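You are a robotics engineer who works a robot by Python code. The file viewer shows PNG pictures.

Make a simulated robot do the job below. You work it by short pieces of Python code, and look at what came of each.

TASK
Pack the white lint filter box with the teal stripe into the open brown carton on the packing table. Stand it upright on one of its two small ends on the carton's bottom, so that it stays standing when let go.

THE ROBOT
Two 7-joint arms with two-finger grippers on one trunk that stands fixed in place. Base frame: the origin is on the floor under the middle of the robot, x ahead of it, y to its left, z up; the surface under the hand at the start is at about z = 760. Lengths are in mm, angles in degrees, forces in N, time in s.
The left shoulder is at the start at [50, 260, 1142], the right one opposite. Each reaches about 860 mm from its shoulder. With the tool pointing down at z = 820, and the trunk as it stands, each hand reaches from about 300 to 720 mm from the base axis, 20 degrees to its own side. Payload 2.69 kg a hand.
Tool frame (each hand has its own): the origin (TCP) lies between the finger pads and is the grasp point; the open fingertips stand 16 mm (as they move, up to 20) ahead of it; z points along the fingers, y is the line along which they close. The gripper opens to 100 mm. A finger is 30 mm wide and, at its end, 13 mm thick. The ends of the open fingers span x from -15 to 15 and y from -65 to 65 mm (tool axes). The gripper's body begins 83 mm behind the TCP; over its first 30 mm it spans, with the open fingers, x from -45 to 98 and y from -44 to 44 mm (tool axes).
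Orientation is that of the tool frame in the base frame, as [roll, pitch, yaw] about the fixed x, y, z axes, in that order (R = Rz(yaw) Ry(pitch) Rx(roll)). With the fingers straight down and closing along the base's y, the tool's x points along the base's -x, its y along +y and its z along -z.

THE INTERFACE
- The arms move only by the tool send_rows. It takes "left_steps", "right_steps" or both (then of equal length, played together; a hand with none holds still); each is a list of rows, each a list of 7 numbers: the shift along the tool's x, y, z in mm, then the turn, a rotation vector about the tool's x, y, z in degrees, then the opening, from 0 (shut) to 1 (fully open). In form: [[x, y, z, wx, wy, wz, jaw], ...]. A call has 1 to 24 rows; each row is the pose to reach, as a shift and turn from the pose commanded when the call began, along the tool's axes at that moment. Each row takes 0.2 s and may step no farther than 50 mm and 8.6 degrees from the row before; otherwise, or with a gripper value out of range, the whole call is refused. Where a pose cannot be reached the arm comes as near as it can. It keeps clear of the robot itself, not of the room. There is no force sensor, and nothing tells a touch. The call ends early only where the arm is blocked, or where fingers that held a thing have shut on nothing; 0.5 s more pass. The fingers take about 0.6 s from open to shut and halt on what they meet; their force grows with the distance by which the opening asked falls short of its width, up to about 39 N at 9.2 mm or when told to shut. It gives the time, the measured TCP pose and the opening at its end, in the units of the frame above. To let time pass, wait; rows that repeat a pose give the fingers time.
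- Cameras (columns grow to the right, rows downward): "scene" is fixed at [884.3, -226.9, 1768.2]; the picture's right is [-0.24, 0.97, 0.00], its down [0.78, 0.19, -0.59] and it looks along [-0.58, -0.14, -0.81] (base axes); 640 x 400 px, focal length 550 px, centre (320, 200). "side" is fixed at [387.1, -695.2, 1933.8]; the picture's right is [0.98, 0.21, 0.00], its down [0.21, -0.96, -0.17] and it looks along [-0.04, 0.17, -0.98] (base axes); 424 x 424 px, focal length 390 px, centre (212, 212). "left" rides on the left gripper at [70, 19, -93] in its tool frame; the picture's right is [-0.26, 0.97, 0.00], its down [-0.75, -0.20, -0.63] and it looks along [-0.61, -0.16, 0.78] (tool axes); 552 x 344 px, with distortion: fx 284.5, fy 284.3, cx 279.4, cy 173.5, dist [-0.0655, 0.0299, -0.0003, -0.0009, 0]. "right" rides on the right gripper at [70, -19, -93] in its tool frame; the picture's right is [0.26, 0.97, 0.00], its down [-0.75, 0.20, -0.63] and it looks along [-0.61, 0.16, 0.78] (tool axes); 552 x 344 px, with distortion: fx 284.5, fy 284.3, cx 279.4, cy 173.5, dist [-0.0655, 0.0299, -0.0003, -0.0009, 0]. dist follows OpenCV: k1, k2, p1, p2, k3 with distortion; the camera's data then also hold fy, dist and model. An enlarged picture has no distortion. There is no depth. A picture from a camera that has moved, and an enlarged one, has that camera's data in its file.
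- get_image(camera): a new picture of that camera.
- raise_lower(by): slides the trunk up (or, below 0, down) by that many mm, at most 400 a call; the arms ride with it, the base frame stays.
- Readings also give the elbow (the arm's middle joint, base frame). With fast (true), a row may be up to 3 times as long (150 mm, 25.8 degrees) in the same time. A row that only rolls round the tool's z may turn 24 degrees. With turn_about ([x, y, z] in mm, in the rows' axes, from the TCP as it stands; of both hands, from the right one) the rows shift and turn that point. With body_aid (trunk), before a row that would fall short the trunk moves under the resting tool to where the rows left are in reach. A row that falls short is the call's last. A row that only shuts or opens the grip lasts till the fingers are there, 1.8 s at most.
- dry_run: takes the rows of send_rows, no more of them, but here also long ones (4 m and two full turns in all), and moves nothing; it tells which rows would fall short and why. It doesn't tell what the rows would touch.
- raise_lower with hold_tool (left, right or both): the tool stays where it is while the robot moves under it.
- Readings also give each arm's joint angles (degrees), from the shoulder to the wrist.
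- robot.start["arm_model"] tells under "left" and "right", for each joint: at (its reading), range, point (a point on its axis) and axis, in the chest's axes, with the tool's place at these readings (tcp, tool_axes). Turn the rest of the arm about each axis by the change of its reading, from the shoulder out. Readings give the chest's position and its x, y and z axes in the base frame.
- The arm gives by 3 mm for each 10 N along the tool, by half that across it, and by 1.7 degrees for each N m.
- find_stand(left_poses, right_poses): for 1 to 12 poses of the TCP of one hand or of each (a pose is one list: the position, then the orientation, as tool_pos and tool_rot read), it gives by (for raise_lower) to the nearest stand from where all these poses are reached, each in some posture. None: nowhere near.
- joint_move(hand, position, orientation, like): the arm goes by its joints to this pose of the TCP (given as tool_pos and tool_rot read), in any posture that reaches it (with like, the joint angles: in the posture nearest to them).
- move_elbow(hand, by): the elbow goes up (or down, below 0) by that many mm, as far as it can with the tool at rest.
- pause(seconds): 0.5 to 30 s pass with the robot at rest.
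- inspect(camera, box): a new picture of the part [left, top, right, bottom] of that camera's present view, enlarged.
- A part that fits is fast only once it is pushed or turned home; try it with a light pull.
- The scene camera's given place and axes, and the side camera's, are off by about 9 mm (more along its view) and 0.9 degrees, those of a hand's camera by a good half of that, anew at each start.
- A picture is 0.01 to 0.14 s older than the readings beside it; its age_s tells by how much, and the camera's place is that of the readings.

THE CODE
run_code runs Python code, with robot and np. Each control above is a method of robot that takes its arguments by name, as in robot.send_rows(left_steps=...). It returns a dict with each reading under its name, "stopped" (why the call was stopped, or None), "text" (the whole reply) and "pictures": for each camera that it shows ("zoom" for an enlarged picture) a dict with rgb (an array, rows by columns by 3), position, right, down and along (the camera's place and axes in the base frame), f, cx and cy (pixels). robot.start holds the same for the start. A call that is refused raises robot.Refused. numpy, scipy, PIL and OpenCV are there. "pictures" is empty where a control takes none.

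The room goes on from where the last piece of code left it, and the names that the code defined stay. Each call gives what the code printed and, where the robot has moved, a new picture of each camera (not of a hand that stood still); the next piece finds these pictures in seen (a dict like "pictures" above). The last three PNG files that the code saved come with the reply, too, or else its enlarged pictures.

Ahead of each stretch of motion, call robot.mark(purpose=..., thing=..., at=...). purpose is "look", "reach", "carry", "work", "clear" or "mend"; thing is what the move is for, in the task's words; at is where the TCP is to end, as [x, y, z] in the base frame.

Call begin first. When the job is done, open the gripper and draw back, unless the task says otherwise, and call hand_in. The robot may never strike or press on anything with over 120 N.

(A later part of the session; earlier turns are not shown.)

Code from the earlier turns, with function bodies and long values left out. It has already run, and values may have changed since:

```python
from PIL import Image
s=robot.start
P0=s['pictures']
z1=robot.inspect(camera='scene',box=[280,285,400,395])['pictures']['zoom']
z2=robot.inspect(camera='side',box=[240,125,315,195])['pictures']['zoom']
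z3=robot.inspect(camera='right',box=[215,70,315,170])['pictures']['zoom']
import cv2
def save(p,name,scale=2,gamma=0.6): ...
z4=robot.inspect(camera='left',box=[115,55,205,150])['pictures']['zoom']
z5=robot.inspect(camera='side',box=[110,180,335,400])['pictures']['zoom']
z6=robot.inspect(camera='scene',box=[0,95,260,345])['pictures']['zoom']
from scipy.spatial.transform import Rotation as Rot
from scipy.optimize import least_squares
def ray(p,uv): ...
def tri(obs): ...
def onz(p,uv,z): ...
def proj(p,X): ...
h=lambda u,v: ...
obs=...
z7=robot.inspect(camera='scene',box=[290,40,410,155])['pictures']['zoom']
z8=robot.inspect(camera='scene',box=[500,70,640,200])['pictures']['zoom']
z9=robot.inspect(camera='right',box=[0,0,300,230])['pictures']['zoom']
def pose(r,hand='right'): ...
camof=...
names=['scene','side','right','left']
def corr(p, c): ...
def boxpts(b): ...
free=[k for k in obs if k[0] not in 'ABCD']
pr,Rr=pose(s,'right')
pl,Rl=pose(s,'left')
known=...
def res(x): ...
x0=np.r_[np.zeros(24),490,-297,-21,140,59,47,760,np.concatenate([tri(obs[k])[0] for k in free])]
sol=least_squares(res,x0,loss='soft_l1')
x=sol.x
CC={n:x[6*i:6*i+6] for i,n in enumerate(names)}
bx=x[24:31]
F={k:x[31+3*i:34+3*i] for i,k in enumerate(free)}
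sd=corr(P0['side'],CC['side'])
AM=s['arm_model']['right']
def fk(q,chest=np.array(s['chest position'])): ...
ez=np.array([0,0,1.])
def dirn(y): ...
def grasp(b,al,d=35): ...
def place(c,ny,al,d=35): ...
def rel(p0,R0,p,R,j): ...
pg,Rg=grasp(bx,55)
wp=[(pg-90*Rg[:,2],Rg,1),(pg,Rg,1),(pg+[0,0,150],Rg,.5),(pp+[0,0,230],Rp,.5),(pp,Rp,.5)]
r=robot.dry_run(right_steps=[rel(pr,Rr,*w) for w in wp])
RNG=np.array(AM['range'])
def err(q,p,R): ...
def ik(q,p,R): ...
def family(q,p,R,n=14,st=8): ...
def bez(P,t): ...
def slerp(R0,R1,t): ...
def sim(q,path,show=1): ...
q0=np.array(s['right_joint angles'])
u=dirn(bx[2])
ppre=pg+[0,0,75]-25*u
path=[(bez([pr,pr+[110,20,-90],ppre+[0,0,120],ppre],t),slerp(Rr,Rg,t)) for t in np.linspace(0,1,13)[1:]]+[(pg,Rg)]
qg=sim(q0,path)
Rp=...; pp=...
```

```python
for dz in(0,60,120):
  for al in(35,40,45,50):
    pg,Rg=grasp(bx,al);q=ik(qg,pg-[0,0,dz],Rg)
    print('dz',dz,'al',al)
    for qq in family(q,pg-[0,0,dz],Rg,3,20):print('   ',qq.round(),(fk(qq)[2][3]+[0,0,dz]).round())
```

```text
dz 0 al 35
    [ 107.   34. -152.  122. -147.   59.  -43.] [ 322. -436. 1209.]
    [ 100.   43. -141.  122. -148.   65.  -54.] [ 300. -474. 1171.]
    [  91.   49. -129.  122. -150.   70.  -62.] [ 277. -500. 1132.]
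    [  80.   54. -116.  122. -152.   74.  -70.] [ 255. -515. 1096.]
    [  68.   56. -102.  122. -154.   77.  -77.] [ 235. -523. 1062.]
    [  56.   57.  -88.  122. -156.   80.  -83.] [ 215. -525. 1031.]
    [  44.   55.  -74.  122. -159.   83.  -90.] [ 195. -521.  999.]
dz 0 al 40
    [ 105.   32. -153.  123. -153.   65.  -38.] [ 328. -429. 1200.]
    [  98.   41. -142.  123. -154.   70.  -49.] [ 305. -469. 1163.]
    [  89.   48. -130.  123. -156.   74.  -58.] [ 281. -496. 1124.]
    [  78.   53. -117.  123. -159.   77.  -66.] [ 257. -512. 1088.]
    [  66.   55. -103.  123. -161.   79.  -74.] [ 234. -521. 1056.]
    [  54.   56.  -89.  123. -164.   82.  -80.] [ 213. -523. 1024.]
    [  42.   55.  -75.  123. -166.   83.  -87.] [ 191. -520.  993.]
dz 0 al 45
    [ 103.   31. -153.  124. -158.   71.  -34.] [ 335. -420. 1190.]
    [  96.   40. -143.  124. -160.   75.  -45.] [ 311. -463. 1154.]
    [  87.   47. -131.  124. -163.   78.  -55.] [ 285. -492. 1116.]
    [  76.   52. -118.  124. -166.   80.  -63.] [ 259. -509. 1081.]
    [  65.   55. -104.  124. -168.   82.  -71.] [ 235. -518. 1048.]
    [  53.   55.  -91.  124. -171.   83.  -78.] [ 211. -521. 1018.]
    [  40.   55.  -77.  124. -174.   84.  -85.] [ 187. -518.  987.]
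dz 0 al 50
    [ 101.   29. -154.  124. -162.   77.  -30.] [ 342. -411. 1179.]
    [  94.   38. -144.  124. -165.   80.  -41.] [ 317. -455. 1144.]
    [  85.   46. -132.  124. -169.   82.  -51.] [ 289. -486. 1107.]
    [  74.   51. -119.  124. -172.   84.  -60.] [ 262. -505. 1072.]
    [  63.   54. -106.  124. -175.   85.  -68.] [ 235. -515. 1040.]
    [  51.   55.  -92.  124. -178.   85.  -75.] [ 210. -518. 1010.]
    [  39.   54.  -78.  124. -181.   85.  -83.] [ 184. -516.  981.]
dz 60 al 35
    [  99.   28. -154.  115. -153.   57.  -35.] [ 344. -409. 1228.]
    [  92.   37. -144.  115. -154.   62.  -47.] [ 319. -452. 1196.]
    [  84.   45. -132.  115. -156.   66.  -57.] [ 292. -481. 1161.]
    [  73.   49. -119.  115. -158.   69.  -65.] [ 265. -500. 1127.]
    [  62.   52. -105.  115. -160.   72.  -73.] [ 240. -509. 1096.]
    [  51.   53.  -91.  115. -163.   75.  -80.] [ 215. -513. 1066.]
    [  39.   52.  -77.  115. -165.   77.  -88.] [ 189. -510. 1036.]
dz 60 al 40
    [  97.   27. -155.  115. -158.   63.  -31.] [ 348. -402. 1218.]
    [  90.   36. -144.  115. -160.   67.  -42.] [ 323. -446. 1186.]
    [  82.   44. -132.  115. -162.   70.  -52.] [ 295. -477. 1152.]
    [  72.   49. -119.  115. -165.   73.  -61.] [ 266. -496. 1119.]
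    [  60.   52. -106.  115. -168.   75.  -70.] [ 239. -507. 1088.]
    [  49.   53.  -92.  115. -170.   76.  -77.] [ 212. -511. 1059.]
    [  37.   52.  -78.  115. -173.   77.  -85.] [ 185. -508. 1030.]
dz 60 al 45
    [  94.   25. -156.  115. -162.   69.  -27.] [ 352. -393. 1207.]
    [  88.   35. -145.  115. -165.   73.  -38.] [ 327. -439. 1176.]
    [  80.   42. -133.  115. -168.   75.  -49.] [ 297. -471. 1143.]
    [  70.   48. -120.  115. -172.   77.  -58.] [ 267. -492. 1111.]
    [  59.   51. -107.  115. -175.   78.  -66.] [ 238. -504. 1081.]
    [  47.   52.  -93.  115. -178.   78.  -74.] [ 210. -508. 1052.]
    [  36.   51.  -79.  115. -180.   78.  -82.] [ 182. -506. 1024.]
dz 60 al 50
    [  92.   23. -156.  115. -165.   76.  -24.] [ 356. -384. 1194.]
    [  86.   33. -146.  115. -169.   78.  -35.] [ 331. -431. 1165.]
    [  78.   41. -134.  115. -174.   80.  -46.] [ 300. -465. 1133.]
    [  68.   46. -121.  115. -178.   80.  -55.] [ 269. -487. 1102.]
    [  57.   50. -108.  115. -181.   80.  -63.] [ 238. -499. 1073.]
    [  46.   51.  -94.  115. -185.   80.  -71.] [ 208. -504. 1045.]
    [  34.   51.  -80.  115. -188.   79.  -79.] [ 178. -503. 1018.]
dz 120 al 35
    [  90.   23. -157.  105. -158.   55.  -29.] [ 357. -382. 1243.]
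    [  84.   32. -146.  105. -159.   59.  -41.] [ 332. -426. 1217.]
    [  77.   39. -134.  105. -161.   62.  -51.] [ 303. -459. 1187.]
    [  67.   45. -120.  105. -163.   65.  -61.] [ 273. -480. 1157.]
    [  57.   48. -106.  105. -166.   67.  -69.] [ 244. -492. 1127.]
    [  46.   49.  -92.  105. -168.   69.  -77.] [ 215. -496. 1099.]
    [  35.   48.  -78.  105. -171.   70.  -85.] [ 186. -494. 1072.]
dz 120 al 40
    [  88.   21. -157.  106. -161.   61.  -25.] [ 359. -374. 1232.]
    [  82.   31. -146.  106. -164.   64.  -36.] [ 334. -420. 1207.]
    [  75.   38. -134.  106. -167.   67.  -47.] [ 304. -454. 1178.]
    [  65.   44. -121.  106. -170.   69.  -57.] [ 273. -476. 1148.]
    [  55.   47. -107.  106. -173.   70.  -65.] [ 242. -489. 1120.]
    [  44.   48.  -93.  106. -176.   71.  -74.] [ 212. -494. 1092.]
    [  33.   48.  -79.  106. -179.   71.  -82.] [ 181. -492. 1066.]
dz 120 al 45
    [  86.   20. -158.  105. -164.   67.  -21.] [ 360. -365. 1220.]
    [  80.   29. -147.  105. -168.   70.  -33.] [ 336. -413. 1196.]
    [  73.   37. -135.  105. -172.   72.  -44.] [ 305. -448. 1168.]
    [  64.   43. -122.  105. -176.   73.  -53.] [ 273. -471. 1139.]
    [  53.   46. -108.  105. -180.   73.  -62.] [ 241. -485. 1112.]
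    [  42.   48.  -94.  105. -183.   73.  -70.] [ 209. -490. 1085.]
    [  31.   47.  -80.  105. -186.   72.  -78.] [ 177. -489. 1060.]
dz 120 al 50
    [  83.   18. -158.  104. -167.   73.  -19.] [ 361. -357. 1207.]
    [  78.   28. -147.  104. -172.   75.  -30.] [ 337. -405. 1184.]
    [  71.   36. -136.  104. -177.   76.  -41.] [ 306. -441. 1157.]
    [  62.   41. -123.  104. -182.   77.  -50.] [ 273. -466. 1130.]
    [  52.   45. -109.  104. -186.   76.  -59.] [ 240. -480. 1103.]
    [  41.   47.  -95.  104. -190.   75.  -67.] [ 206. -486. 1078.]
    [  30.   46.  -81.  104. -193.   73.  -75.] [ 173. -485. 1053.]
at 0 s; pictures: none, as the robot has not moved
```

```python
AL=40;D=28;HZ=31
def grasp(b,al=AL,d=D):
    u=dirn(b[2]);v=np.cross(ez,u);a=np.radians(al)
    z=np.sin(a)*u-np.cos(a)*ez
    return np.array([b[0],b[1],b[6]+HZ])-(b[3]/2-d)*u,np.c_[np.cross(v,z),v,z]
cc=np.mean([F[k] for k in('r1','r2','r3','r4')],0)
ca=F['r2']-F['r1']+F['r3']-F['r4'];cyaw=np.degrees(np.arctan2(ca[1],ca[0]));ca=dirn(cyaw);cb=np.cross(ez,ca)
print(cc,cyaw)
def quad(a,b,c,d,n=30):
    t=np.linspace(0,1,n)[:,None,None];w=np.linspace(0,1,n)[None,:,None]
    return ((1-t)*((1-w)*a+w*b)+t*((1-w)*d+w*c)).reshape(-1,3)
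lo=lambda p:np.r_[p[:2],762]
F['f3a']=F['r3']+F['f3b']-F['r4']
cloud=np.vstack([quad(F[a],F[b],lo(F[b]),lo(F[a])) for a,b in(('r1','r2'),('r2','r3'),('r3','r4'),('r4','r1'))]+
 [quad(F['r1'],F['r2'],F['f1b'],F['f1a']),quad(F['r2'],F['r3'],F['f2b'],F['f2a']),quad(F['r3'],F['r4'],F['f3b'],F['f3a']),quad(F['r4'],F['r1'],F['f4b'],F['f4a'])])
def dseg(a,b):
    t=np.clip((cloud-a)@(b-a)/((b-a)@(b-a)),0,1);return np.linalg.norm(cloud-a-t[:,None]*(b-a),axis=1).min()
def dbox(p,R,l,hh):
    c=(cloud-p)@R;return np.linalg.norm(np.maximum(0,np.maximum(np.array(l)-c,c-np.array(hh))),axis=1).min()
pg,Rg=grasp(bx)
Rb=np.c_[dirn(bx[2]),np.cross(ez,dirn(bx[2])),ez];pb=np.array([bx[0],bx[1],bx[6]+bx[5]/2])
tb,Rtb=Rg.T@(pb-pg),Rg.T@Rb;half=bx[3:6]/2
def clear(q,p,R,held):
    pts=fk(q)[2]
    o=[dseg(pts[1],pts[3])-60,dseg(pts[3],pts[5])-55,dseg(pts[5],p-125*R[:,2])-55,dbox(p,R,[-45,-50,-125],[98,50,-83]),dbox(p,R,[-15,-65,-83],[15,65,20])]
    if held:o.append(dbox(p+R@tb,R@Rtb,-half,half))
    return np.round(o)
def sim(q,path,show=1,held=False):
    for i,(p,R) in enumerate(path):
        q=ik(q,p,R);pts=fk(q)[2]
        if show and (i%show==0 or i==len(path)-1):print(i,p.round(),q.round(),'el',pts[3].round(),clear(q,p,R,held),'LIM' if ((q<RNG[:,0])|(q>RNG[:,1])).any() else '')
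    return q
def ease(t):return t*t*(3-2*t)
def timed(f,n,N=400,wr=5.8,ramp=.22):
    # resample path f(t) by its length (mm, or degrees * wr), with soft start and stop
    ts=np.linspace(0,1,N);P=[f(t) for t in ts]
    dl=[max(np.linalg.norm(b[0]-a[0]),wr*np.degrees(Rot.from_matrix(a[1].T@b[1]).magnitude())) for a,b in zip(P,P[1:])]
    L=np.r_[0,np.cumsum(dl)]
    tt=(np.arange(n)+.5)/n;v=np.minimum(1,np.minimum(tt,1-tt)/ramp);sv=np.cumsum(v)/v.sum()*L[-1]
    print('len',L[-1].round(),'max step',(v.max()/v.sum()*L[-1]).round(1))
    return [f(t) for t in np.interp(sv,L,ts)]
ppre=pg-75*Rg[:,2]
path1=timed(lambda t:(bez([pr,pr+[60,15,-100],ppre-80*Rg[:,2]+[20,0,10],ppre],t),slerp(Rr,Rg,ease(t))),11)
q1=sim(q0,path1);qg=sim(q1,[(pg,Rg)])
def placepose(c,gap=0,zf=766):
    Rb2=np.c_[-ez,np.cross(ez,-ca),-ca]
    R=Rb2@Rtb.T
    return np.array([c[0],c[1],zf+half[0]+gap])-R@tb,R
tgt=cc+28*ca
pp,Rp=placepose(tgt);print(pp,Rp,np.linalg.det(Rp))
ph=pp+[0,0,40]
path2=timed(lambda t:(bez([pg,pg+[0,0,200],pg+[20,-30,380],ph+[10,120,270],ph+[0,0,260],ph+[0,0,170],ph],t),slerp(Rg,Rp,ease(np.clip((t-.03)/.72,0,1)))),24,ramp=.12)
qp=sim(qg,path2+[(pp,Rp)],1,True)
allp=path1[1::2]+[path1[-1],(pg,Rg)]+path2[1::2]+[(pp,Rp)]
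print(robot.dry_run(right_steps=[rel(pr,Rr,*w,1) for w in allp])['text'])
```

```text
[ 398.13 -710.14  917.7 ] 20.75160718659425
len 341.0 max step 39.5
0 [ 311. -320. 1152.] [ 123.   70.  -82.  123.  -57.  114. -119.] el [ 159. -564. 1214.] [194. 203. 315. 304. 212.] 
1 [ 323. -316. 1131.] [ 120.   70.  -84.  125.  -61.  111. -119.] el [ 161. -564. 1209.] [189. 197. 297. 286. 195.] 
2 [ 338. -307. 1095.] [ 117.   71.  -86.  128.  -68.  105. -117.] el [ 164. -565. 1200.] [181. 189. 271. 259. 171.] 
3 [ 350. -298. 1059.] [ 113.   71.  -89.  133.  -77.   99. -112.] el [ 167. -565. 1192.] [173. 180. 249. 235. 152.] 
4 [ 360. -287. 1023.] [ 109.   70.  -93.  138.  -89.   93. -105.] el [ 174. -564. 1184.] [166. 172. 231. 216. 141.] 
5 [ 368. -278.  989.] [ 105.   68.  -97.  142. -102.   90.  -96.] el [ 187. -559. 1176.] [158. 164. 219. 202. 139.] 
6 [ 375. -270.  955.] [ 100.   65. -102.  144. -117.   89.  -86.] el [ 205. -551. 1165.] [147. 152. 213. 193. 143.] LIM
7 [ 383. -263.  919.] [  94.   61. -107.  145. -132.   90.  -75.] el [ 228. -539. 1147.] [130. 133. 210. 188. 153.] LIM
8 [ 392. -260.  881.] [  87.   56. -112.  142. -147.   91.  -67.] el [ 248. -524. 1123.] [107. 109. 209. 186. 168.] 
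9 [ 399. -262.  858.] [  84.   55. -114.  139. -153.   90.  -65.] el [ 253. -520. 1111.] [ 95.  97. 206. 183. 176.] 
10 [ 402. -264.  850.] [  83.   55. -115.  138. -154.   89.  -65.] el [ 253. -519. 1108.] [ 92.  93. 204. 181. 177.] 
0 [ 447. -281.  793.] [  79.   53. -117.  125. -158.   78.  -66.] el [ 257. -513. 1091.] [ 76.  72. 182. 164. 177.] 
[ 417.82 -702.68  877.32] [[ 0.6   0.35  0.72]
 [ 0.23 -0.94  0.27]
 [ 0.77 -0.   -0.64]] 0.9999999999999999
len 1180.0 max step 55.9
0 [ 447. -281.  803.] [  80.   54. -117.  126. -157.   79.  -67.] el [ 255. -515. 1096.] [ 80.  77. 179. 160. 172. 189.] 
1 [ 447. -282.  832.] [  83.   55. -115.  129. -153.   81.  -69.] el [ 250. -522. 1110.] [ 94.  90. 173. 151. 158. 169.] 
2 [ 448. -285.  880.] [  89.   59. -112.  133. -146.   83.  -72.] el [ 238. -532. 1131.] [115. 112. 168. 144. 132. 140.] 
3 [ 449. -295.  935.] [  96.   63. -106.  135. -135.   84.  -74.] el [ 216. -546. 1153.] [135. 137. 169. 148. 105. 112.] 
4 [ 450. -312.  985.] [ 101.   68. -100.  135. -123.   84.  -74.] el [ 189. -559. 1166.] [148. 153. 175. 158.  88.  91.] 
5 [ 450. -330. 1021.] [ 105.   73.  -96.  133. -114.   84.  -74.] el [ 164. -569. 1171.] [154. 159. 182. 169.  86.  75.] 
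6 [ 449. -351. 1049.] [ 108.   76.  -93.  130. -107.   84.  -72.] el [ 143. -576. 1171.] [157. 162. 189. 178.  89.  62.] 
7 [ 448. -372. 1071.] [ 110.   80.  -90.  127. -101.   84.  -70.] el [ 124. -582. 1168.] [159. 165. 196. 186.  94.  56.] 
8 [ 447. -394. 1090.] [112.  83. -88. 124. -96.  85. -68.] el [ 107. -585. 1165.] [161. 167. 202. 192. 100.  57.] 
9 [ 445. -416. 1105.] [113.  86. -87. 120. -92.  84. -66.] el [  92. -588. 1160.] [163. 168. 209. 198. 106.  62.] 
10 [ 444. -439. 1117.] [114.  88. -86. 116. -88.  84. -63.] el [  78. -589. 1156.] [162. 167. 215. 202. 113.  70.] 
11 [ 442. -463. 1128.] [114.  90. -85. 112. -85.  84. -60.] el [  66. -590. 1151.] [161. 166. 221. 206. 120.  77.] 
12 [ 439. -488. 1136.] [115.  92. -85. 108. -82.  84. -56.] el [  55. -591. 1146.] [160. 165. 226. 210. 127.  83.] 
13 [ 437. -513. 1141.] [115.  94. -84. 104. -79.  83. -53.] el [  46. -591. 1142.] [161. 166. 232. 213. 134.  88.] 
14 [ 435. -539. 1145.] [115.  96. -84. 100. -77.  82. -50.] el [  37. -591. 1138.] [161. 166. 236. 215. 142.  93.] 
15 [ 432. -565. 1146.] [115.  97. -85.  96. -75.  81. -46.] el [  29. -590. 1134.] [162. 167. 240. 218. 150.  97.] 
16 [ 429. -593. 1143.] [115.  99. -85.  92. -72.  79. -43.] el [  22. -590. 1130.] [163. 165. 242. 219. 159. 100.] 
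17 [ 426. -625. 1135.] [115. 100. -87.  87. -70.  77. -40.] el [  15. -589. 1127.] [165. 162. 240. 217. 165. 100.] 
18 [ 422. -665. 1108.] [114. 101. -90.  81. -66.  74. -42.] el [   8. -588. 1123.] [167. 151. 223. 203. 157.  89.] 
19 [ 419. -691. 1060.] [112. 102. -96.  76. -61.  69. -51.] el [   3. -587. 1121.] [168. 131. 177. 166. 120.  73.] 
20 [ 418. -701. 1005.] [ 110.  103. -105.   74.  -55.   63.  -58.] el [  -0. -586. 1118.] [169. 104. 127. 118.  73.  75.] 
21 [ 418. -703.  956.] [ 110.  103. -113.   73.  -49.   57.  -65.] el [   2. -587. 1116.] [166.  77.  84.  80.  43.  77.] 
22 [ 418. -703.  927.] [ 110.  102. -119.   71.  -44.   53.  -70.] el [   6. -587. 1116.] [163.  60.  60.  63.  41.  77.] 
23 [ 418. -703.  917.] [ 110.  101. -121.   71.  -42.   52.  -72.] el [   8. -587. 1116.] [162.  55.  53.  59.  41.  77.] 
24 [ 418. -703.  877.] [ 111.   99. -131.   68.  -32.   48.  -81.] el [  21. -589. 1117.] [155.  30.  22.  44.  41.  77.] 
right hand would fall short: row 4 (row 4: joint 4 at its end (1 is at the shoulder); short by 36.0 mm and 7.0 degrees; another posture of the arm reaches the last pose; with body_aid the robot looks for a place from which the rows are in reach)
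at 0 s; pictures: scene, side
```

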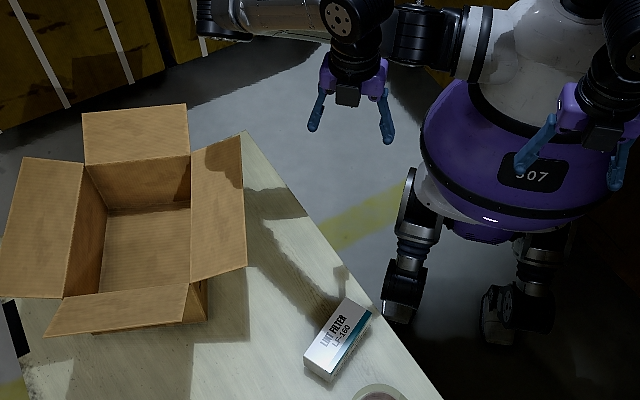

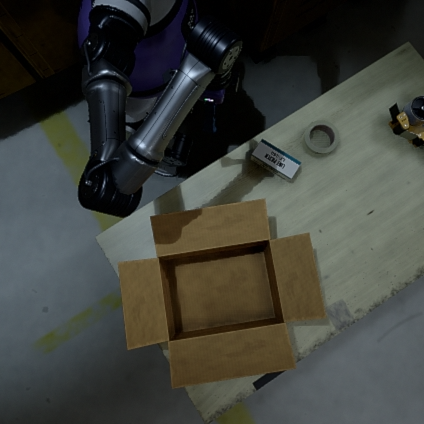

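```python
ppre=pg-32*u+[0,0,62]
path1=timed(lambda t:(bez([pr,pr+[85,10,-90],ppre+[0,-12,120],ppre],t),slerp(Rr,Rg,ease(t))),11)
q1=sim(q0,path1)
allp=path1+[(pg,Rg)]+path2[1::2]
d=robot.dry_run(right_steps=[rel(pr,Rr,*w,1) for w in allp])['text'];print(d)
cmd=[pr.copy(),Rr.copy()]
def go(path,j,**kw):
    global last
    js=j if hasattr(j,'__len__') else [j]*len(path)
    last=robot.send_rows(right_steps=[rel(cmd[0],cmd[1],p,R,jj) for (p,R),jj in zip(path,js)],**kw)
    cmd[0],cmd[1]=path[-1][0].copy(),path[-1][1].copy()
    print(last['text'])
    p,R=pose(last);print('error',p-cmd[0],Rot.from_matrix(R@cmd[1].T).as_rotvec(degrees=True))
    return last
if 'short' not in d:
    robot.mark(purpose='reach',thing='white lint filter box with the teal stripe',at=pg.round(1).tolist())
    go(path1,1)
```

```text
len 356.0 max step 41.1
0 [ 313. -320. 1153.] [ 123.   70.  -82.  123.  -57.  114. -119.] el [ 159. -564. 1215.] [194. 203. 315. 304. 212.] 
1 [ 330. -318. 1134.] [ 120.   70.  -84.  123.  -62.  111. -120.] el [ 164. -563. 1210.] [190. 199. 297. 286. 195.] 
2 [ 354. -312. 1101.] [ 116.   70.  -86.  125.  -70.  105. -119.] el [ 169. -563. 1202.] [183. 190. 270. 259. 168.] 
3 [ 374. -306. 1066.] [ 113.   70.  -89.  129.  -80.   99. -115.] el [ 173. -563. 1194.] [175. 182. 244. 234. 144.] 
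4 [ 388. -299. 1034.] [ 110.   69.  -92.  133.  -90.   93. -108.] el [ 177. -562. 1186.] [167. 174. 225. 213. 128.] 
5 [ 399. -293. 1003.] [ 106.   68.  -96.  137. -103.   90. -100.] el [ 185. -560. 1177.] [159. 165. 209. 196. 118.] 
6 [ 407. -286.  969.] [ 101.   66. -100.  140. -117.   87.  -90.] el [ 199. -554. 1166.] [149. 154. 197. 181. 116.] 
7 [ 413. -279.  929.] [  94.   63. -106.  141. -133.   87.  -80.] el [ 219. -544. 1149.] [132. 135. 190. 170. 126.] 
8 [ 417. -273.  889.] [  88.   59. -110.  139. -145.   88.  -71.] el [ 237. -532. 1128.] [111. 112. 190. 167. 146.] 
9 [ 417. -270.  863.] [  84.   56. -112.  137. -151.   88.  -68.] el [ 246. -525. 1115.] [ 98.  99. 192. 169. 161.] 
10 [ 417. -270.  855.] [  83.   56. -113.  136. -152.   87.  -67.] el [ 248. -523. 1111.] [ 94.  95. 193. 170. 166.] 
every row is in reach
clock: 2.7
left_tool_pos: [375.3, -27.6, 1219.6]
left_tool_rot: [179.9, -0.1, 180.0]
left_finger_gap: 100.0
left_joint angles: [118.3, 4.6, -73.6, 81.7, -63.0, 110.5, -93.8]
left_elbow: [338.2, 265.4, 1306.0]
right_tool_pos: [417.9, -271.2, 854.2]
right_tool_rot: [-179.8, 40.0, 159.0]
right_finger_gap: 100.0
right_joint angles: [82.5, 56.2, -112.5, 136.0, -152.6, 87.3, -68.0]
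right_elbow: [244.2, -525.2, 1110.6]
right joints allow a turn about the tool's z of: [260.0, -120.0]
trunk travel left (down, up): [-200.0, 122.0]
chest position: [-0.3, -0.4, 1141.6]
chest axes: [[1.0, 0.0, 0.0], [0.0, 1.0, 0.0], [0.0, 0.0, 1.0]]
error [ 0.65 -1.61 -0.75] [-0.14  0.06  0.1 ]
at 3 s; pictures: scene, right, side
```

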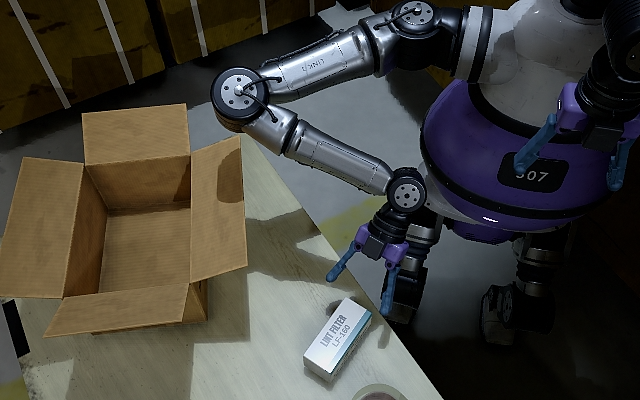

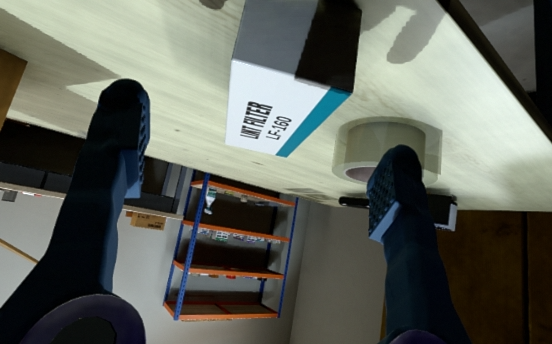

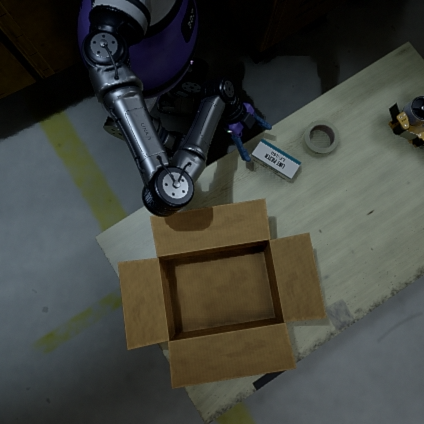

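```python
S1=last
y1=robot.inspect(camera='right',box=[190,0,400,170])['pictures']['zoom']
y2=robot.inspect(camera='scene',box=[290,245,430,390])['pictures']['zoom']
y3=robot.inspect(camera='side',box=[222,100,312,190])['pictures']['zoom']
def overlay(p,cam,pts,name):
    im=(255*(p['rgb']/255.)**.6).astype(np.uint8);im=cv2.resize(im,None,fx=2,fy=2,interpolation=cv2.INTER_CUBIC)
    q=corr(p,CC[cam])
    for k,X in pts.items():
        uv=2*proj(q,X)[0];print(name,k,uv.round(),end='; ')
        cv2.circle(im,tuple(int(round(v)) for v in uv),3,(255,0,0),1)
    print();Image.fromarray(im).save(name)
p1,R1=pose(S1)
bp=boxpts(bx);tips={'t-':p1+R1@[0,-57,9],'t+':p1+R1@[0,57,9]}
overlay(y1,'right',bp,'b1.png');overlay(y2,'scene',{**bp,**tips},'b2.png');overlay(y3,'side',{**bp,**tips},'b3.png')
```

```text
b1.png Ab [339. -71.]; b1.png A [255. 281.]; b1.png Bb [787.  75.]; b1.png B [742. 412.]; b1.png Cb [528. 472.]; b1.png C [496. 656.]; b1.png Db [293. 413.]; b1.png D [251. 603.]; 
b2.png Ab [557. 347.]; b2.png A [561. 287.]; b2.png Bb [698. 434.]; b2.png B [707. 376.]; b2.png Cb [476. 762.]; b2.png C [477. 713.]; b2.png Db [331. 662.]; b2.png D [326. 610.]; b2.png t- [488. 200.]; b2.png t+ [779. 376.]; 
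b3.png Ab [269. 556.]; b3.png A [282. 510.]; b3.png Bb [363. 415.]; b3.png B [380. 363.]; b3.png Cb [719. 633.]; b3.png C [750. 589.]; b3.png Db [627. 777.]; b3.png D [654. 739.]; b3.png t- [251. 551.]; b3.png t+ [445. 259.];
at 3 s; pictures: b1.png, b2.png, b3.png
```

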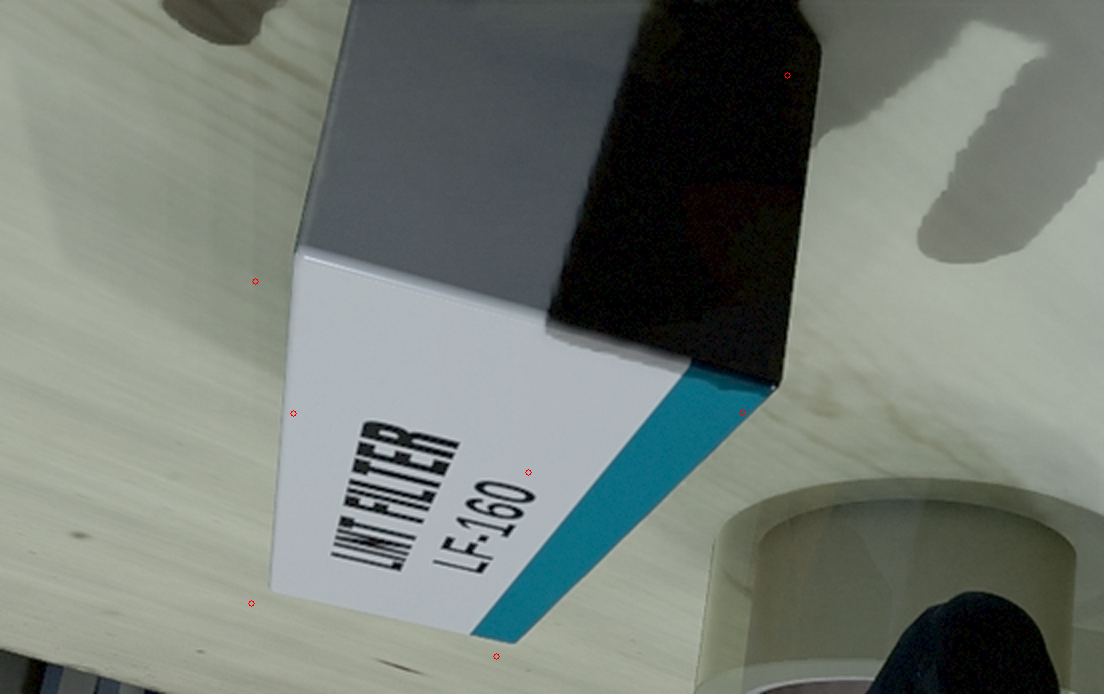

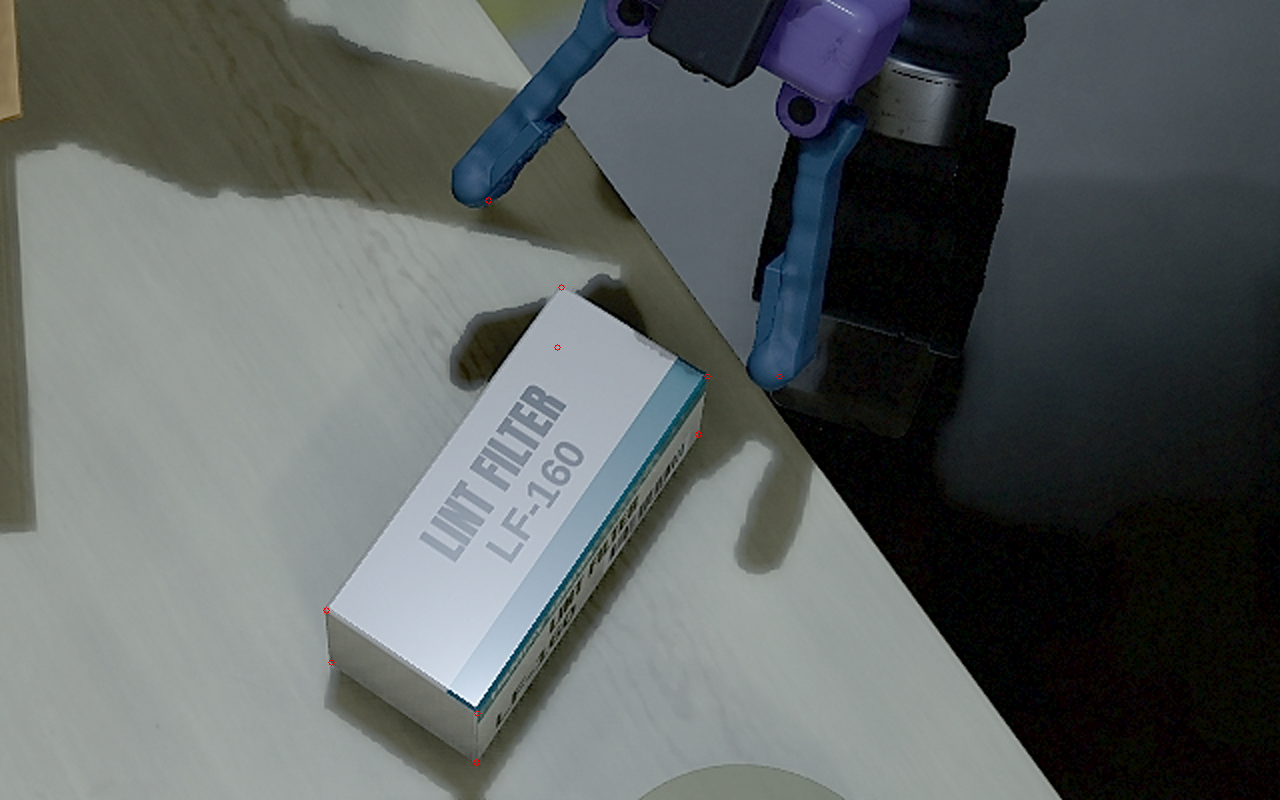

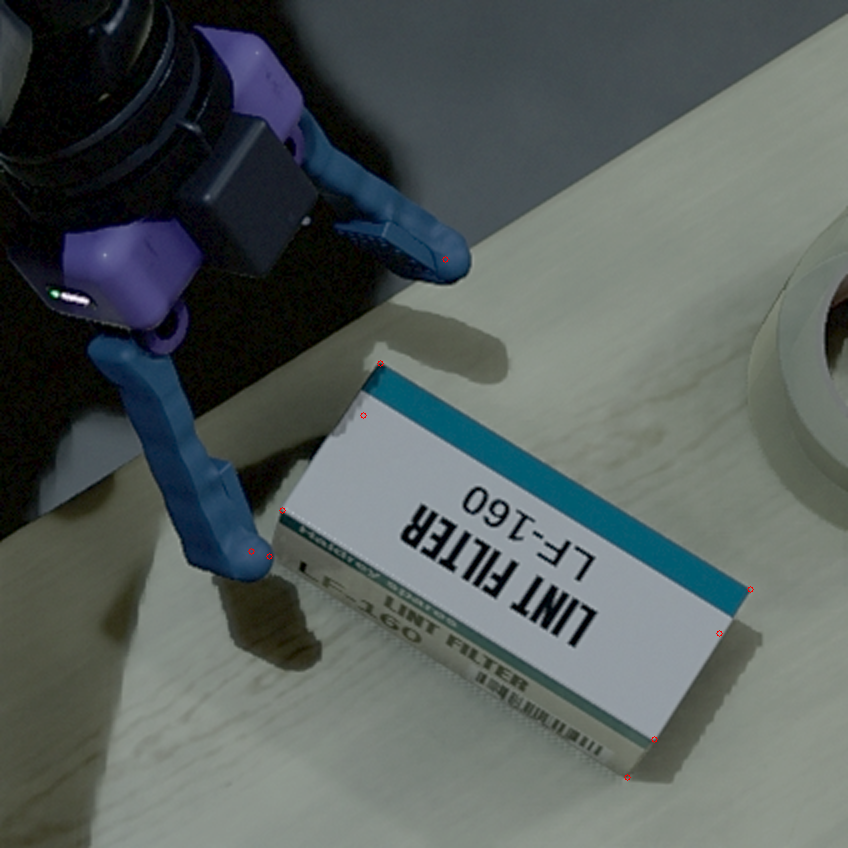

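```python
camof.update({id(y1):'right',id(y2):'scene',id(y3):'side'})
for k,uv in dict(A=(295,247),B=(782,385),C=(516,644),D=(270,591),Bb=(822,43),spot=(78,535),spot2=(402,666)).items(): obs[k].append((y1,h(*uv)))
tipobs=[(z7,h(378,612),pr,Rr,-1),(z7,h(902,700),pr,Rr,1),(z8,h(542,612),pl,Rl,-1),(z8,h(1120,712),pl,Rl,1),
 (y2,h(473,187),p1,R1,-1),(y2,h(769,368),p1,R1,1),(y3,h(248,559),p1,R1,-1),(y3,h(448,260),p1,R1,1)]
nf=len(free)
def res(x):
    C={n:x[6*i:6*i+6] for i,n in enumerate(names)}
    pts=boxpts(x[24:31])
    for i,k in enumerate(free): pts[k]=x[31+3*i:34+3*i]
    e=x[31+3*nf:]
    cache={}
    def cp(p):
        if id(p) not in cache: cache[id(p)]=corr(p,C[camof[id(p)]]+(e[2:8] if p is y1 else 0))
        return cache[id(p)]
    r=[]
    for k,o in obs.items():
        for p,uv in o: r+=list((proj(cp(p),pts[k])[0]-uv)/(1.5 if p is y1 else 1.0))
    for p,uv,pt,Rt,sg in tipobs: r+=list((proj(cp(p),pt+Rt@[0,sg*e[0],e[1]])[0]-uv)/(4. if p is z7 or p is z8 else 2))
    for n in names:
        sg=np.array([5,5,8,.55,.55,.55])*(1 if n in('scene','side') else .6)
        r+=list(C[n]/sg)
    r+=list(e[2:8]/[1,1,1,.2,.2,.2]);r+=[(e[0]-57)/3,(e[1]-8.5)/1.5]
    for k in('spot','spot2','shc','tc'): r.append((pts[k][2]-x[30])/.5)
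    r.append((x[30]-760)/5)
    r+=list((pts['b4']-pts['r4'])[:2]/3)
    return np.array(r)
sol=least_squares(res,np.r_[x[:31+3*nf],57,9,np.zeros(6)],loss='soft_l1')
x=sol.x;print(sol.cost,len(sol.fun),np.abs(sol.fun).max())
CC={n:x[6*i:6*i+6] for i,n in enumerate(names)};print(CC,x[31+3*nf:])
bx=x[24:31];print('box',bx, np.sqrt(np.diag(np.linalg.inv(sol.jac.T@sol.jac)))[24:31])
F.update({k:x[31+3*i:34+3*i] for i,k in enumerate(free)})
for k in F: print(k,F[k])
print(grasp(bx)[0],pg)
```

```text
24.37784416863542 187 2.6293678904924036
{'scene': array([ 0.4 , -6.88,  6.75, -0.46, -0.15,  0.25]), 'side': array([-1.36, -2.6 , -7.45,  0.25, -0.59,  0.19]), 'right': array([ 2.56, -1.2 , -0.41,  0.14,  0.86,  0.01]), 'left': array([ 2.68, -0.29, -1.7 ,  0.11,  0.38, -0.25])} [58.32  8.83 -0.47  0.22 -0.11 -0.05 -0.23 -0.02]
box [ 486.29 -292.51  -21.03  139.76   59.26   48.86  757.32] [1.12 0.96 0.22 0.59 0.33 0.53 1.94]
r1 [ 223.68 -661.26  913.67]
r2 [ 499.05 -555.59  915.25]
r3 [ 575.93 -754.93  912.94]
r4 [ 298.74 -860.48  911.24]
f1a [ 183.26 -564.86  952.72]
f1b [ 463.51 -457.53  953.36]
f2a [ 587.4  -522.79  966.09]
f2b [ 662.13 -718.68  968.03]
f3b [ 334.34 -958.75  951.17]
f4a [ 210.74 -893.61  964.14]
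f4b [ 134.97 -696.55  964.86]
b4 [ 299.47 -860.99  759.59]
spot [ 662.95 -474.85  757.29]
spot2 [ 803.04 -385.13  757.22]
shc [ 519.45 -456.75  757.14]
tc [  -3.41 -636.84  757.31]
f3a [ 609.42 -855.53  956.37]
[ 447.2  -277.48  788.32] [ 447.08 -281.18  792.95]
at 3 s; pictures: none, as the robot has not moved
```

```python
HZ=32
pg,Rg=grasp(bx)
pa,Ra=cmd[0].copy(),cmd[1].copy()
path=[(pa+(pg-pa)*t,slerp(Ra,Rg,t)) for t in(.15,.45,.75,.94,1)]+[(pg,Rg)]
robot.mark(purpose='reach',thing='white lint filter box with the teal stripe',at=pg.round(1).tolist())
S2=go(path,[1]*5+[.5])
w1=robot.inspect(camera='scene',box=[290,245,430,390])['pictures']['zoom']
w2=robot.inspect(camera='side',box=[222,100,312,190])['pictures']['zoom']
bp=boxpts(bx)
overlay(w1,'scene',bp,'c1.png');overlay(w2,'side',bp,'c2.png')
w3=robot.get_image(camera='right')['pictures']['right'];overlay(w3,'right',bp,'c3.png')
```

```text
clock: 5.0
left_tool_pos: [375.3, -27.5, 1219.6]
left_tool_rot: [179.9, -0.1, 180.0]
left_finger_gap: 100.0
left_joint angles: [118.3, 4.6, -73.6, 81.7, -63.0, 110.5, -93.8]
left_elbow: [338.2, 265.4, 1306.0]
right_tool_pos: [447.1, -278.7, 788.5]
right_tool_rot: [-179.6, 39.8, 159.0]
right_finger_gap: 60.7
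right_joint angles: [75.9, 52.9, -114.8, 124.3, -159.4, 78.9, -66.9]
right_elbow: [255.1, -513.5, 1078.5]
right joints allow a turn about the tool's z of: [250.0, -120.0]
trunk travel left (down, up): [-200.0, 122.0]
chest position: [-0.3, -0.4, 1141.6]
chest axes: [[1.0, 0.0, 0.0], [0.0, 1.0, 0.0], [0.0, 0.0, 1.0]]
error [-0.1  -1.22 -0.82] [-0.21  0.3  -0.23]
c1.png Ab [556. 347.]; c1.png A [561. 286.]; c1.png Bb [697. 434.]; c1.png B [707. 376.]; c1.png Cb [476. 762.]; c1.png C [477. 713.]; c1.png Db [330. 662.]; c1.png D [326. 610.]; 
c2.png Ab [269. 557.]; c2.png A [282. 510.]; c2.png Bb [363. 416.]; c2.png B [380. 363.]; c2.png Cb [719. 634.]; c2.png C [750. 589.]; c2.png Db [626. 778.]; c2.png D [654. 739.]; 
c3.png Ab [432.  96.]; c3.png A [359. 389.]; c3.png Bb [759. 188.]; c3.png B [733. 459.]; c3.png Cb [576. 336.]; c3.png C [556. 454.]; c3.png Db [433. 305.]; c3.png D [406. 427.];
at 5 s; pictures: scene, right, side, c1.png, c2.png, c3.png
```

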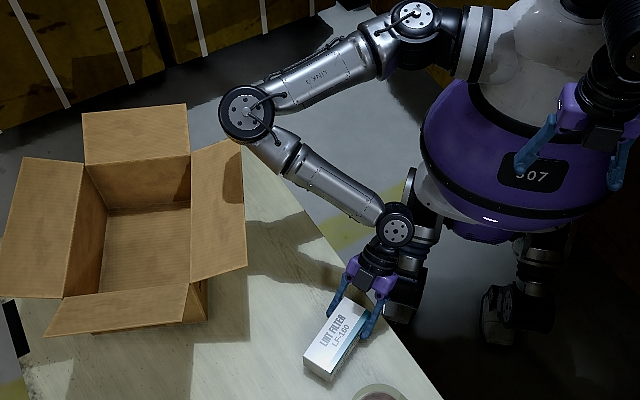

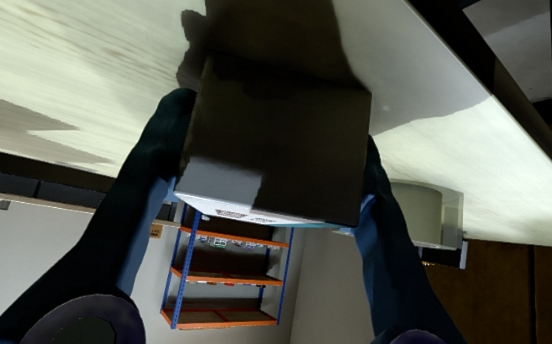

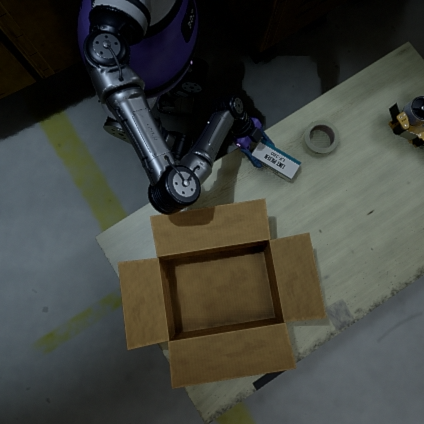

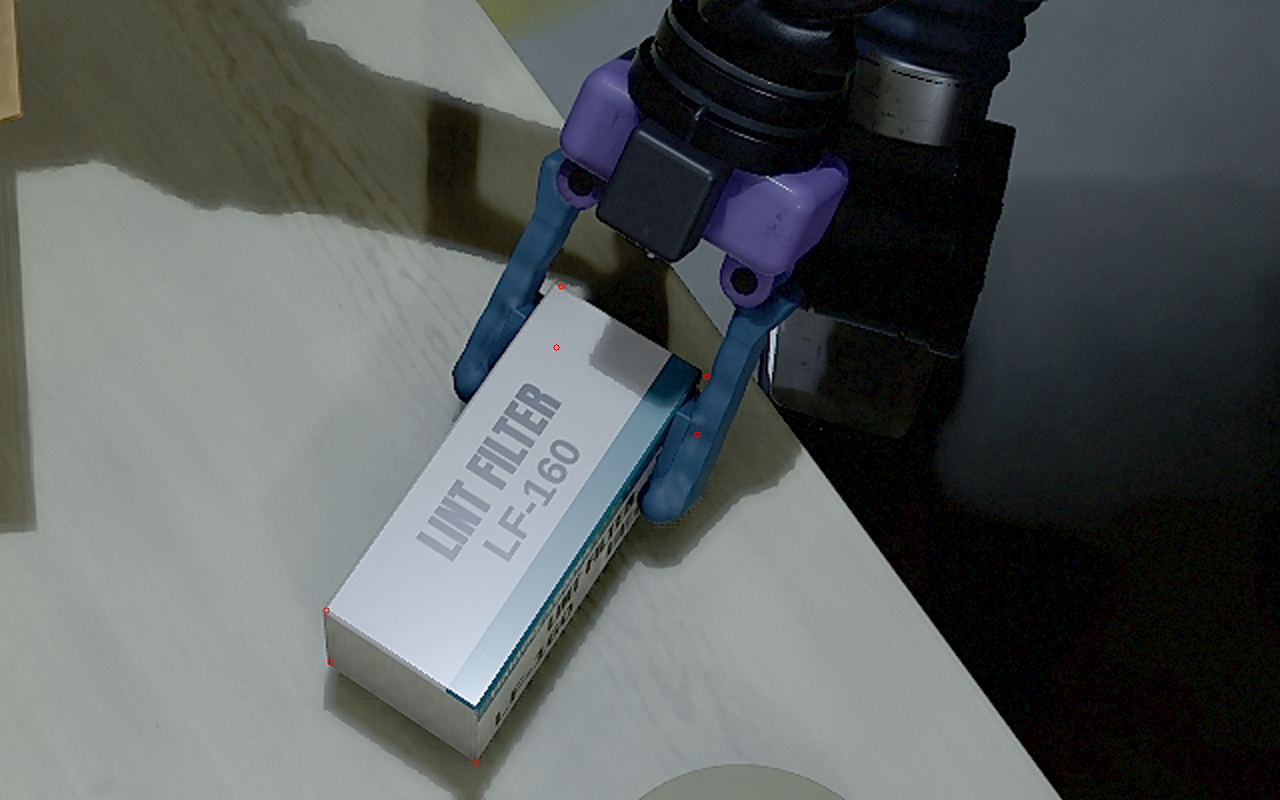

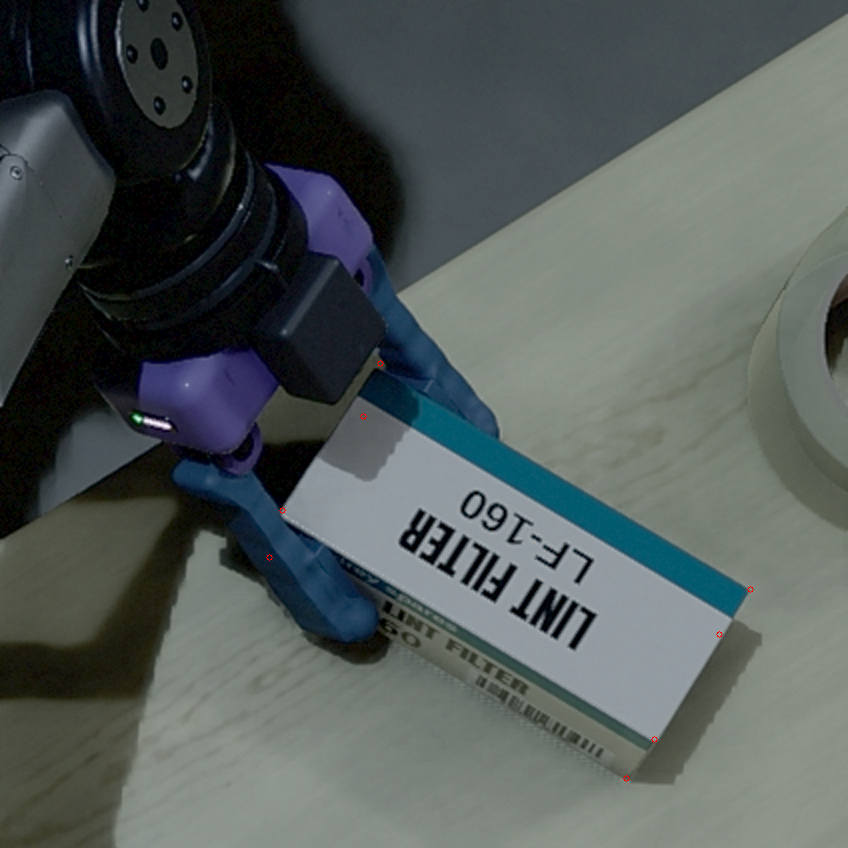

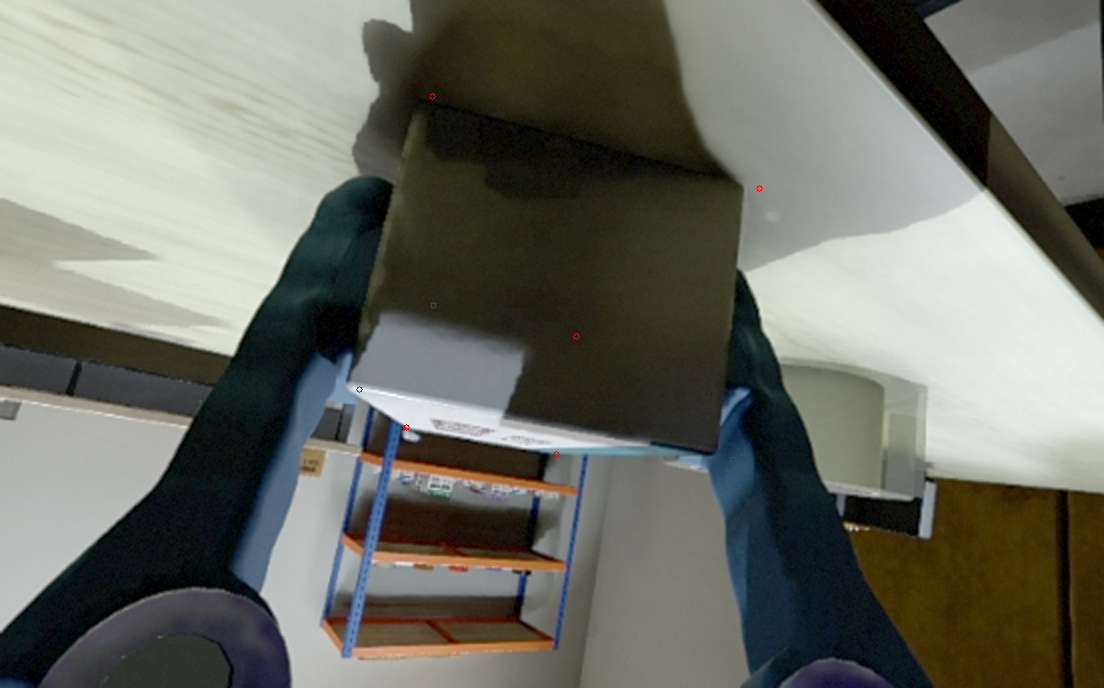

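```python
cc=np.mean([F[k] for k in('r1','r2','r3','r4')],0)
ca=F['r2']-F['r1']+F['r3']-F['r4'];cyaw=np.degrees(np.arctan2(ca[1],ca[0]));ca=dirn(cyaw);cb=np.cross(ez,ca)
cloud=np.vstack([quad(F[a],F[b],lo(F[b]),lo(F[a])) for a,b in(('r1','r2'),('r2','r3'),('r3','r4'),('r4','r1'))]+
 [quad(F['r1'],F['r2'],F['f1b'],F['f1a']),quad(F['r2'],F['r3'],F['f2b'],F['f2a']),quad(F['r3'],F['r4'],F['f3b'],F['f3a']),quad(F['r4'],F['r1'],F['f4b'],F['f4a'])])
p2,R2=pose(S2)
yb=bx[2]+.7
Rb=np.c_[dirn(yb),np.cross(ez,dirn(yb)),ez];pb=np.array([bx[0],bx[1],bx[6]+bx[5]/2])-.9*Rb[:,1]
tb,Rtb=R2.T@(pb-p2),R2.T@Rb;half=np.array([70,30,24.7])
tgt=cc+35*ca
pp,Rp=placepose(tgt,zf=761.5);print(pp)
ph=pp+[0,0,70]
path2=timed(lambda t:(bez([pg,pg+[0,0,190],pg+[20,-30,365],ph+[10,120,235],ph+[0,0,220],ph+[0,0,140],ph],t),slerp(Rg,Rp,ease(np.clip((t-.02)/.78,0,1)))),24,ramp=.09)
qp=sim(np.array(S2['right_joint angles']),path2+[(pp,Rp)],1,True)
d=robot.dry_run(right_steps=[rel(cmd[0],cmd[1],*w,.5) for w in path2])['text'];print(d)
pth=[(pg,Rg)]+path2
st=np.array([[np.linalg.norm(b[0]-a[0]),np.degrees(Rot.from_matrix(a[1].T@b[1]).magnitude())] for a,b in zip(pth,pth[1:])]);print(st.T)
```

```text
[ 425.82 -698.2   873.05]
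len 1122.0 max step 51.4
0 [ 447. -278.  801.] [  77.   54. -114.  126. -158.   80.  -68.] el [ 254. -515. 1087.] [ 76.  74. 180. 161. 173. 189.] 
1 [ 448. -279.  837.] [  81.   56. -112.  130. -153.   82.  -70.] el [ 248. -523. 1104.] [ 92.  90. 172. 150. 154. 165.] 
2 [ 449. -284.  888.] [  87.   59. -108.  133. -144.   84.  -73.] el [ 234. -534. 1127.] [114. 113. 167. 144. 128. 134.] 
3 [ 450. -295.  938.] [  93.   64. -102.  135. -134.   84.  -74.] el [ 214. -548. 1146.] [133. 136. 168. 147. 102. 108.] 
4 [ 451. -312.  983.] [  98.   69.  -97.  135. -123.   85.  -74.] el [ 188. -560. 1159.] [146. 151. 172. 156.  86.  88.] 
5 [ 451. -331. 1016.] [ 101.   73.  -93.  133. -114.   84.  -74.] el [ 164. -570. 1164.] [152. 157. 178. 165.  82.  72.] 
6 [ 451. -352. 1042.] [ 104.   77.  -90.  130. -108.   84.  -73.] el [ 143. -577. 1165.] [156. 161. 183. 173.  83.  60.] 
7 [ 450. -374. 1063.] [ 106.   80.  -87.  127. -102.   84.  -72.] el [ 123. -582. 1163.] [159. 165. 190. 180.  87.  53.] 
8 [ 449. -396. 1081.] [107.  83. -86. 123. -97.  84. -70.] el [ 107. -585. 1161.] [162. 168. 196. 187.  92.  55.] 
9 [ 448. -419. 1095.] [108.  86. -84. 120. -93.  84. -68.] el [  92. -588. 1158.] [165. 170. 202. 193.  98.  61.] 
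10 [ 447. -442. 1107.] [109.  88. -83. 116. -89.  84. -66.] el [  79. -589. 1154.] [165. 170. 208. 198. 105.  68.] 
11 [ 445. -466. 1117.] [110.  90. -83. 112. -86.  83. -64.] el [  67. -590. 1151.] [164. 169. 215. 203. 112.  75.] 
12 [ 443. -490. 1125.] [110.  92. -82. 108. -83.  83. -61.] el [  57. -591. 1147.] [165. 170. 221. 207. 119.  81.] 
13 [ 442. -514. 1130.] [111.  93. -82. 104. -80.  82. -59.] el [  48. -591. 1144.] [165. 170. 227. 210. 126.  86.] 
14 [ 440. -539. 1134.] [111.  95. -82. 100. -77.  82. -56.] el [  41. -591. 1141.] [166. 171. 232. 213. 134.  90.] 
15 [ 438. -563. 1135.] [111.  96. -82.  96. -75.  81. -53.] el [  34. -591. 1138.] [167. 172. 237. 216. 142.  94.] 
16 [ 436. -588. 1133.] [111.  97. -83.  91. -72.  79. -50.] el [  28. -590. 1136.] [168. 171. 240. 218. 150.  96.] 
17 [ 433. -614. 1128.] [110.  98. -84.  87. -70.  78. -47.] el [  22. -590. 1134.] [169. 169. 240. 217. 157.  97.] 
18 [ 431. -641. 1117.] [109.  99. -86.  83. -66.  75. -45.] el [  17. -589. 1132.] [171. 164. 234. 212. 159.  94.] 
19 [ 428. -673. 1089.] [108. 101. -89.  77. -62.  71. -46.] el [  11. -588. 1129.] [172. 152. 214. 194. 148.  83.] 
20 [ 426. -692. 1042.] [106. 101. -96.  74. -56.  66. -54.] el [   8. -588. 1127.] [173. 131. 168. 156. 110.  73.] 
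21 [ 426. -698.  991.] [ 105.  101. -104.   73.  -50.   60.  -61.] el [   7. -588. 1126.] [172. 106. 122. 112.  67.  76.] 
22 [ 426. -698.  955.] [ 104.  101. -110.   72.  -45.   56.  -67.] el [  10. -588. 1125.] [170.  86.  91.  83.  45.  77.] 
23 [ 426. -698.  943.] [ 104.  100. -112.   71.  -42.   54.  -69.] el [  12. -588. 1125.] [169.  80.  82.  74.  42.  77.] 
24 [ 426. -698.  873.] [ 103.   96. -128.   67.  -25.   47.  -84.] el [  34. -590. 1125.] [157.  34.  27.  51.  40.  77.] 
every row is in reach
[[11.89 35.67 51.35 51.33 48.   38.43 33.23 30.24 28.37 27.12 26.27 25.67 25.25 24.96 24.82 24.86 25.22 26.27 29.4  42.94 50.99 51.31 35.67 11.89]
 [ 0.    0.36  3.04  6.19  8.68  8.86  8.86  8.86  8.86  8.86  8.86  8.86  8.86  8.86  8.86  8.86  8.86  8.86  8.86  8.17  0.73  0.    0.    0.  ]]
at 5 s; pictures: scene, side
```

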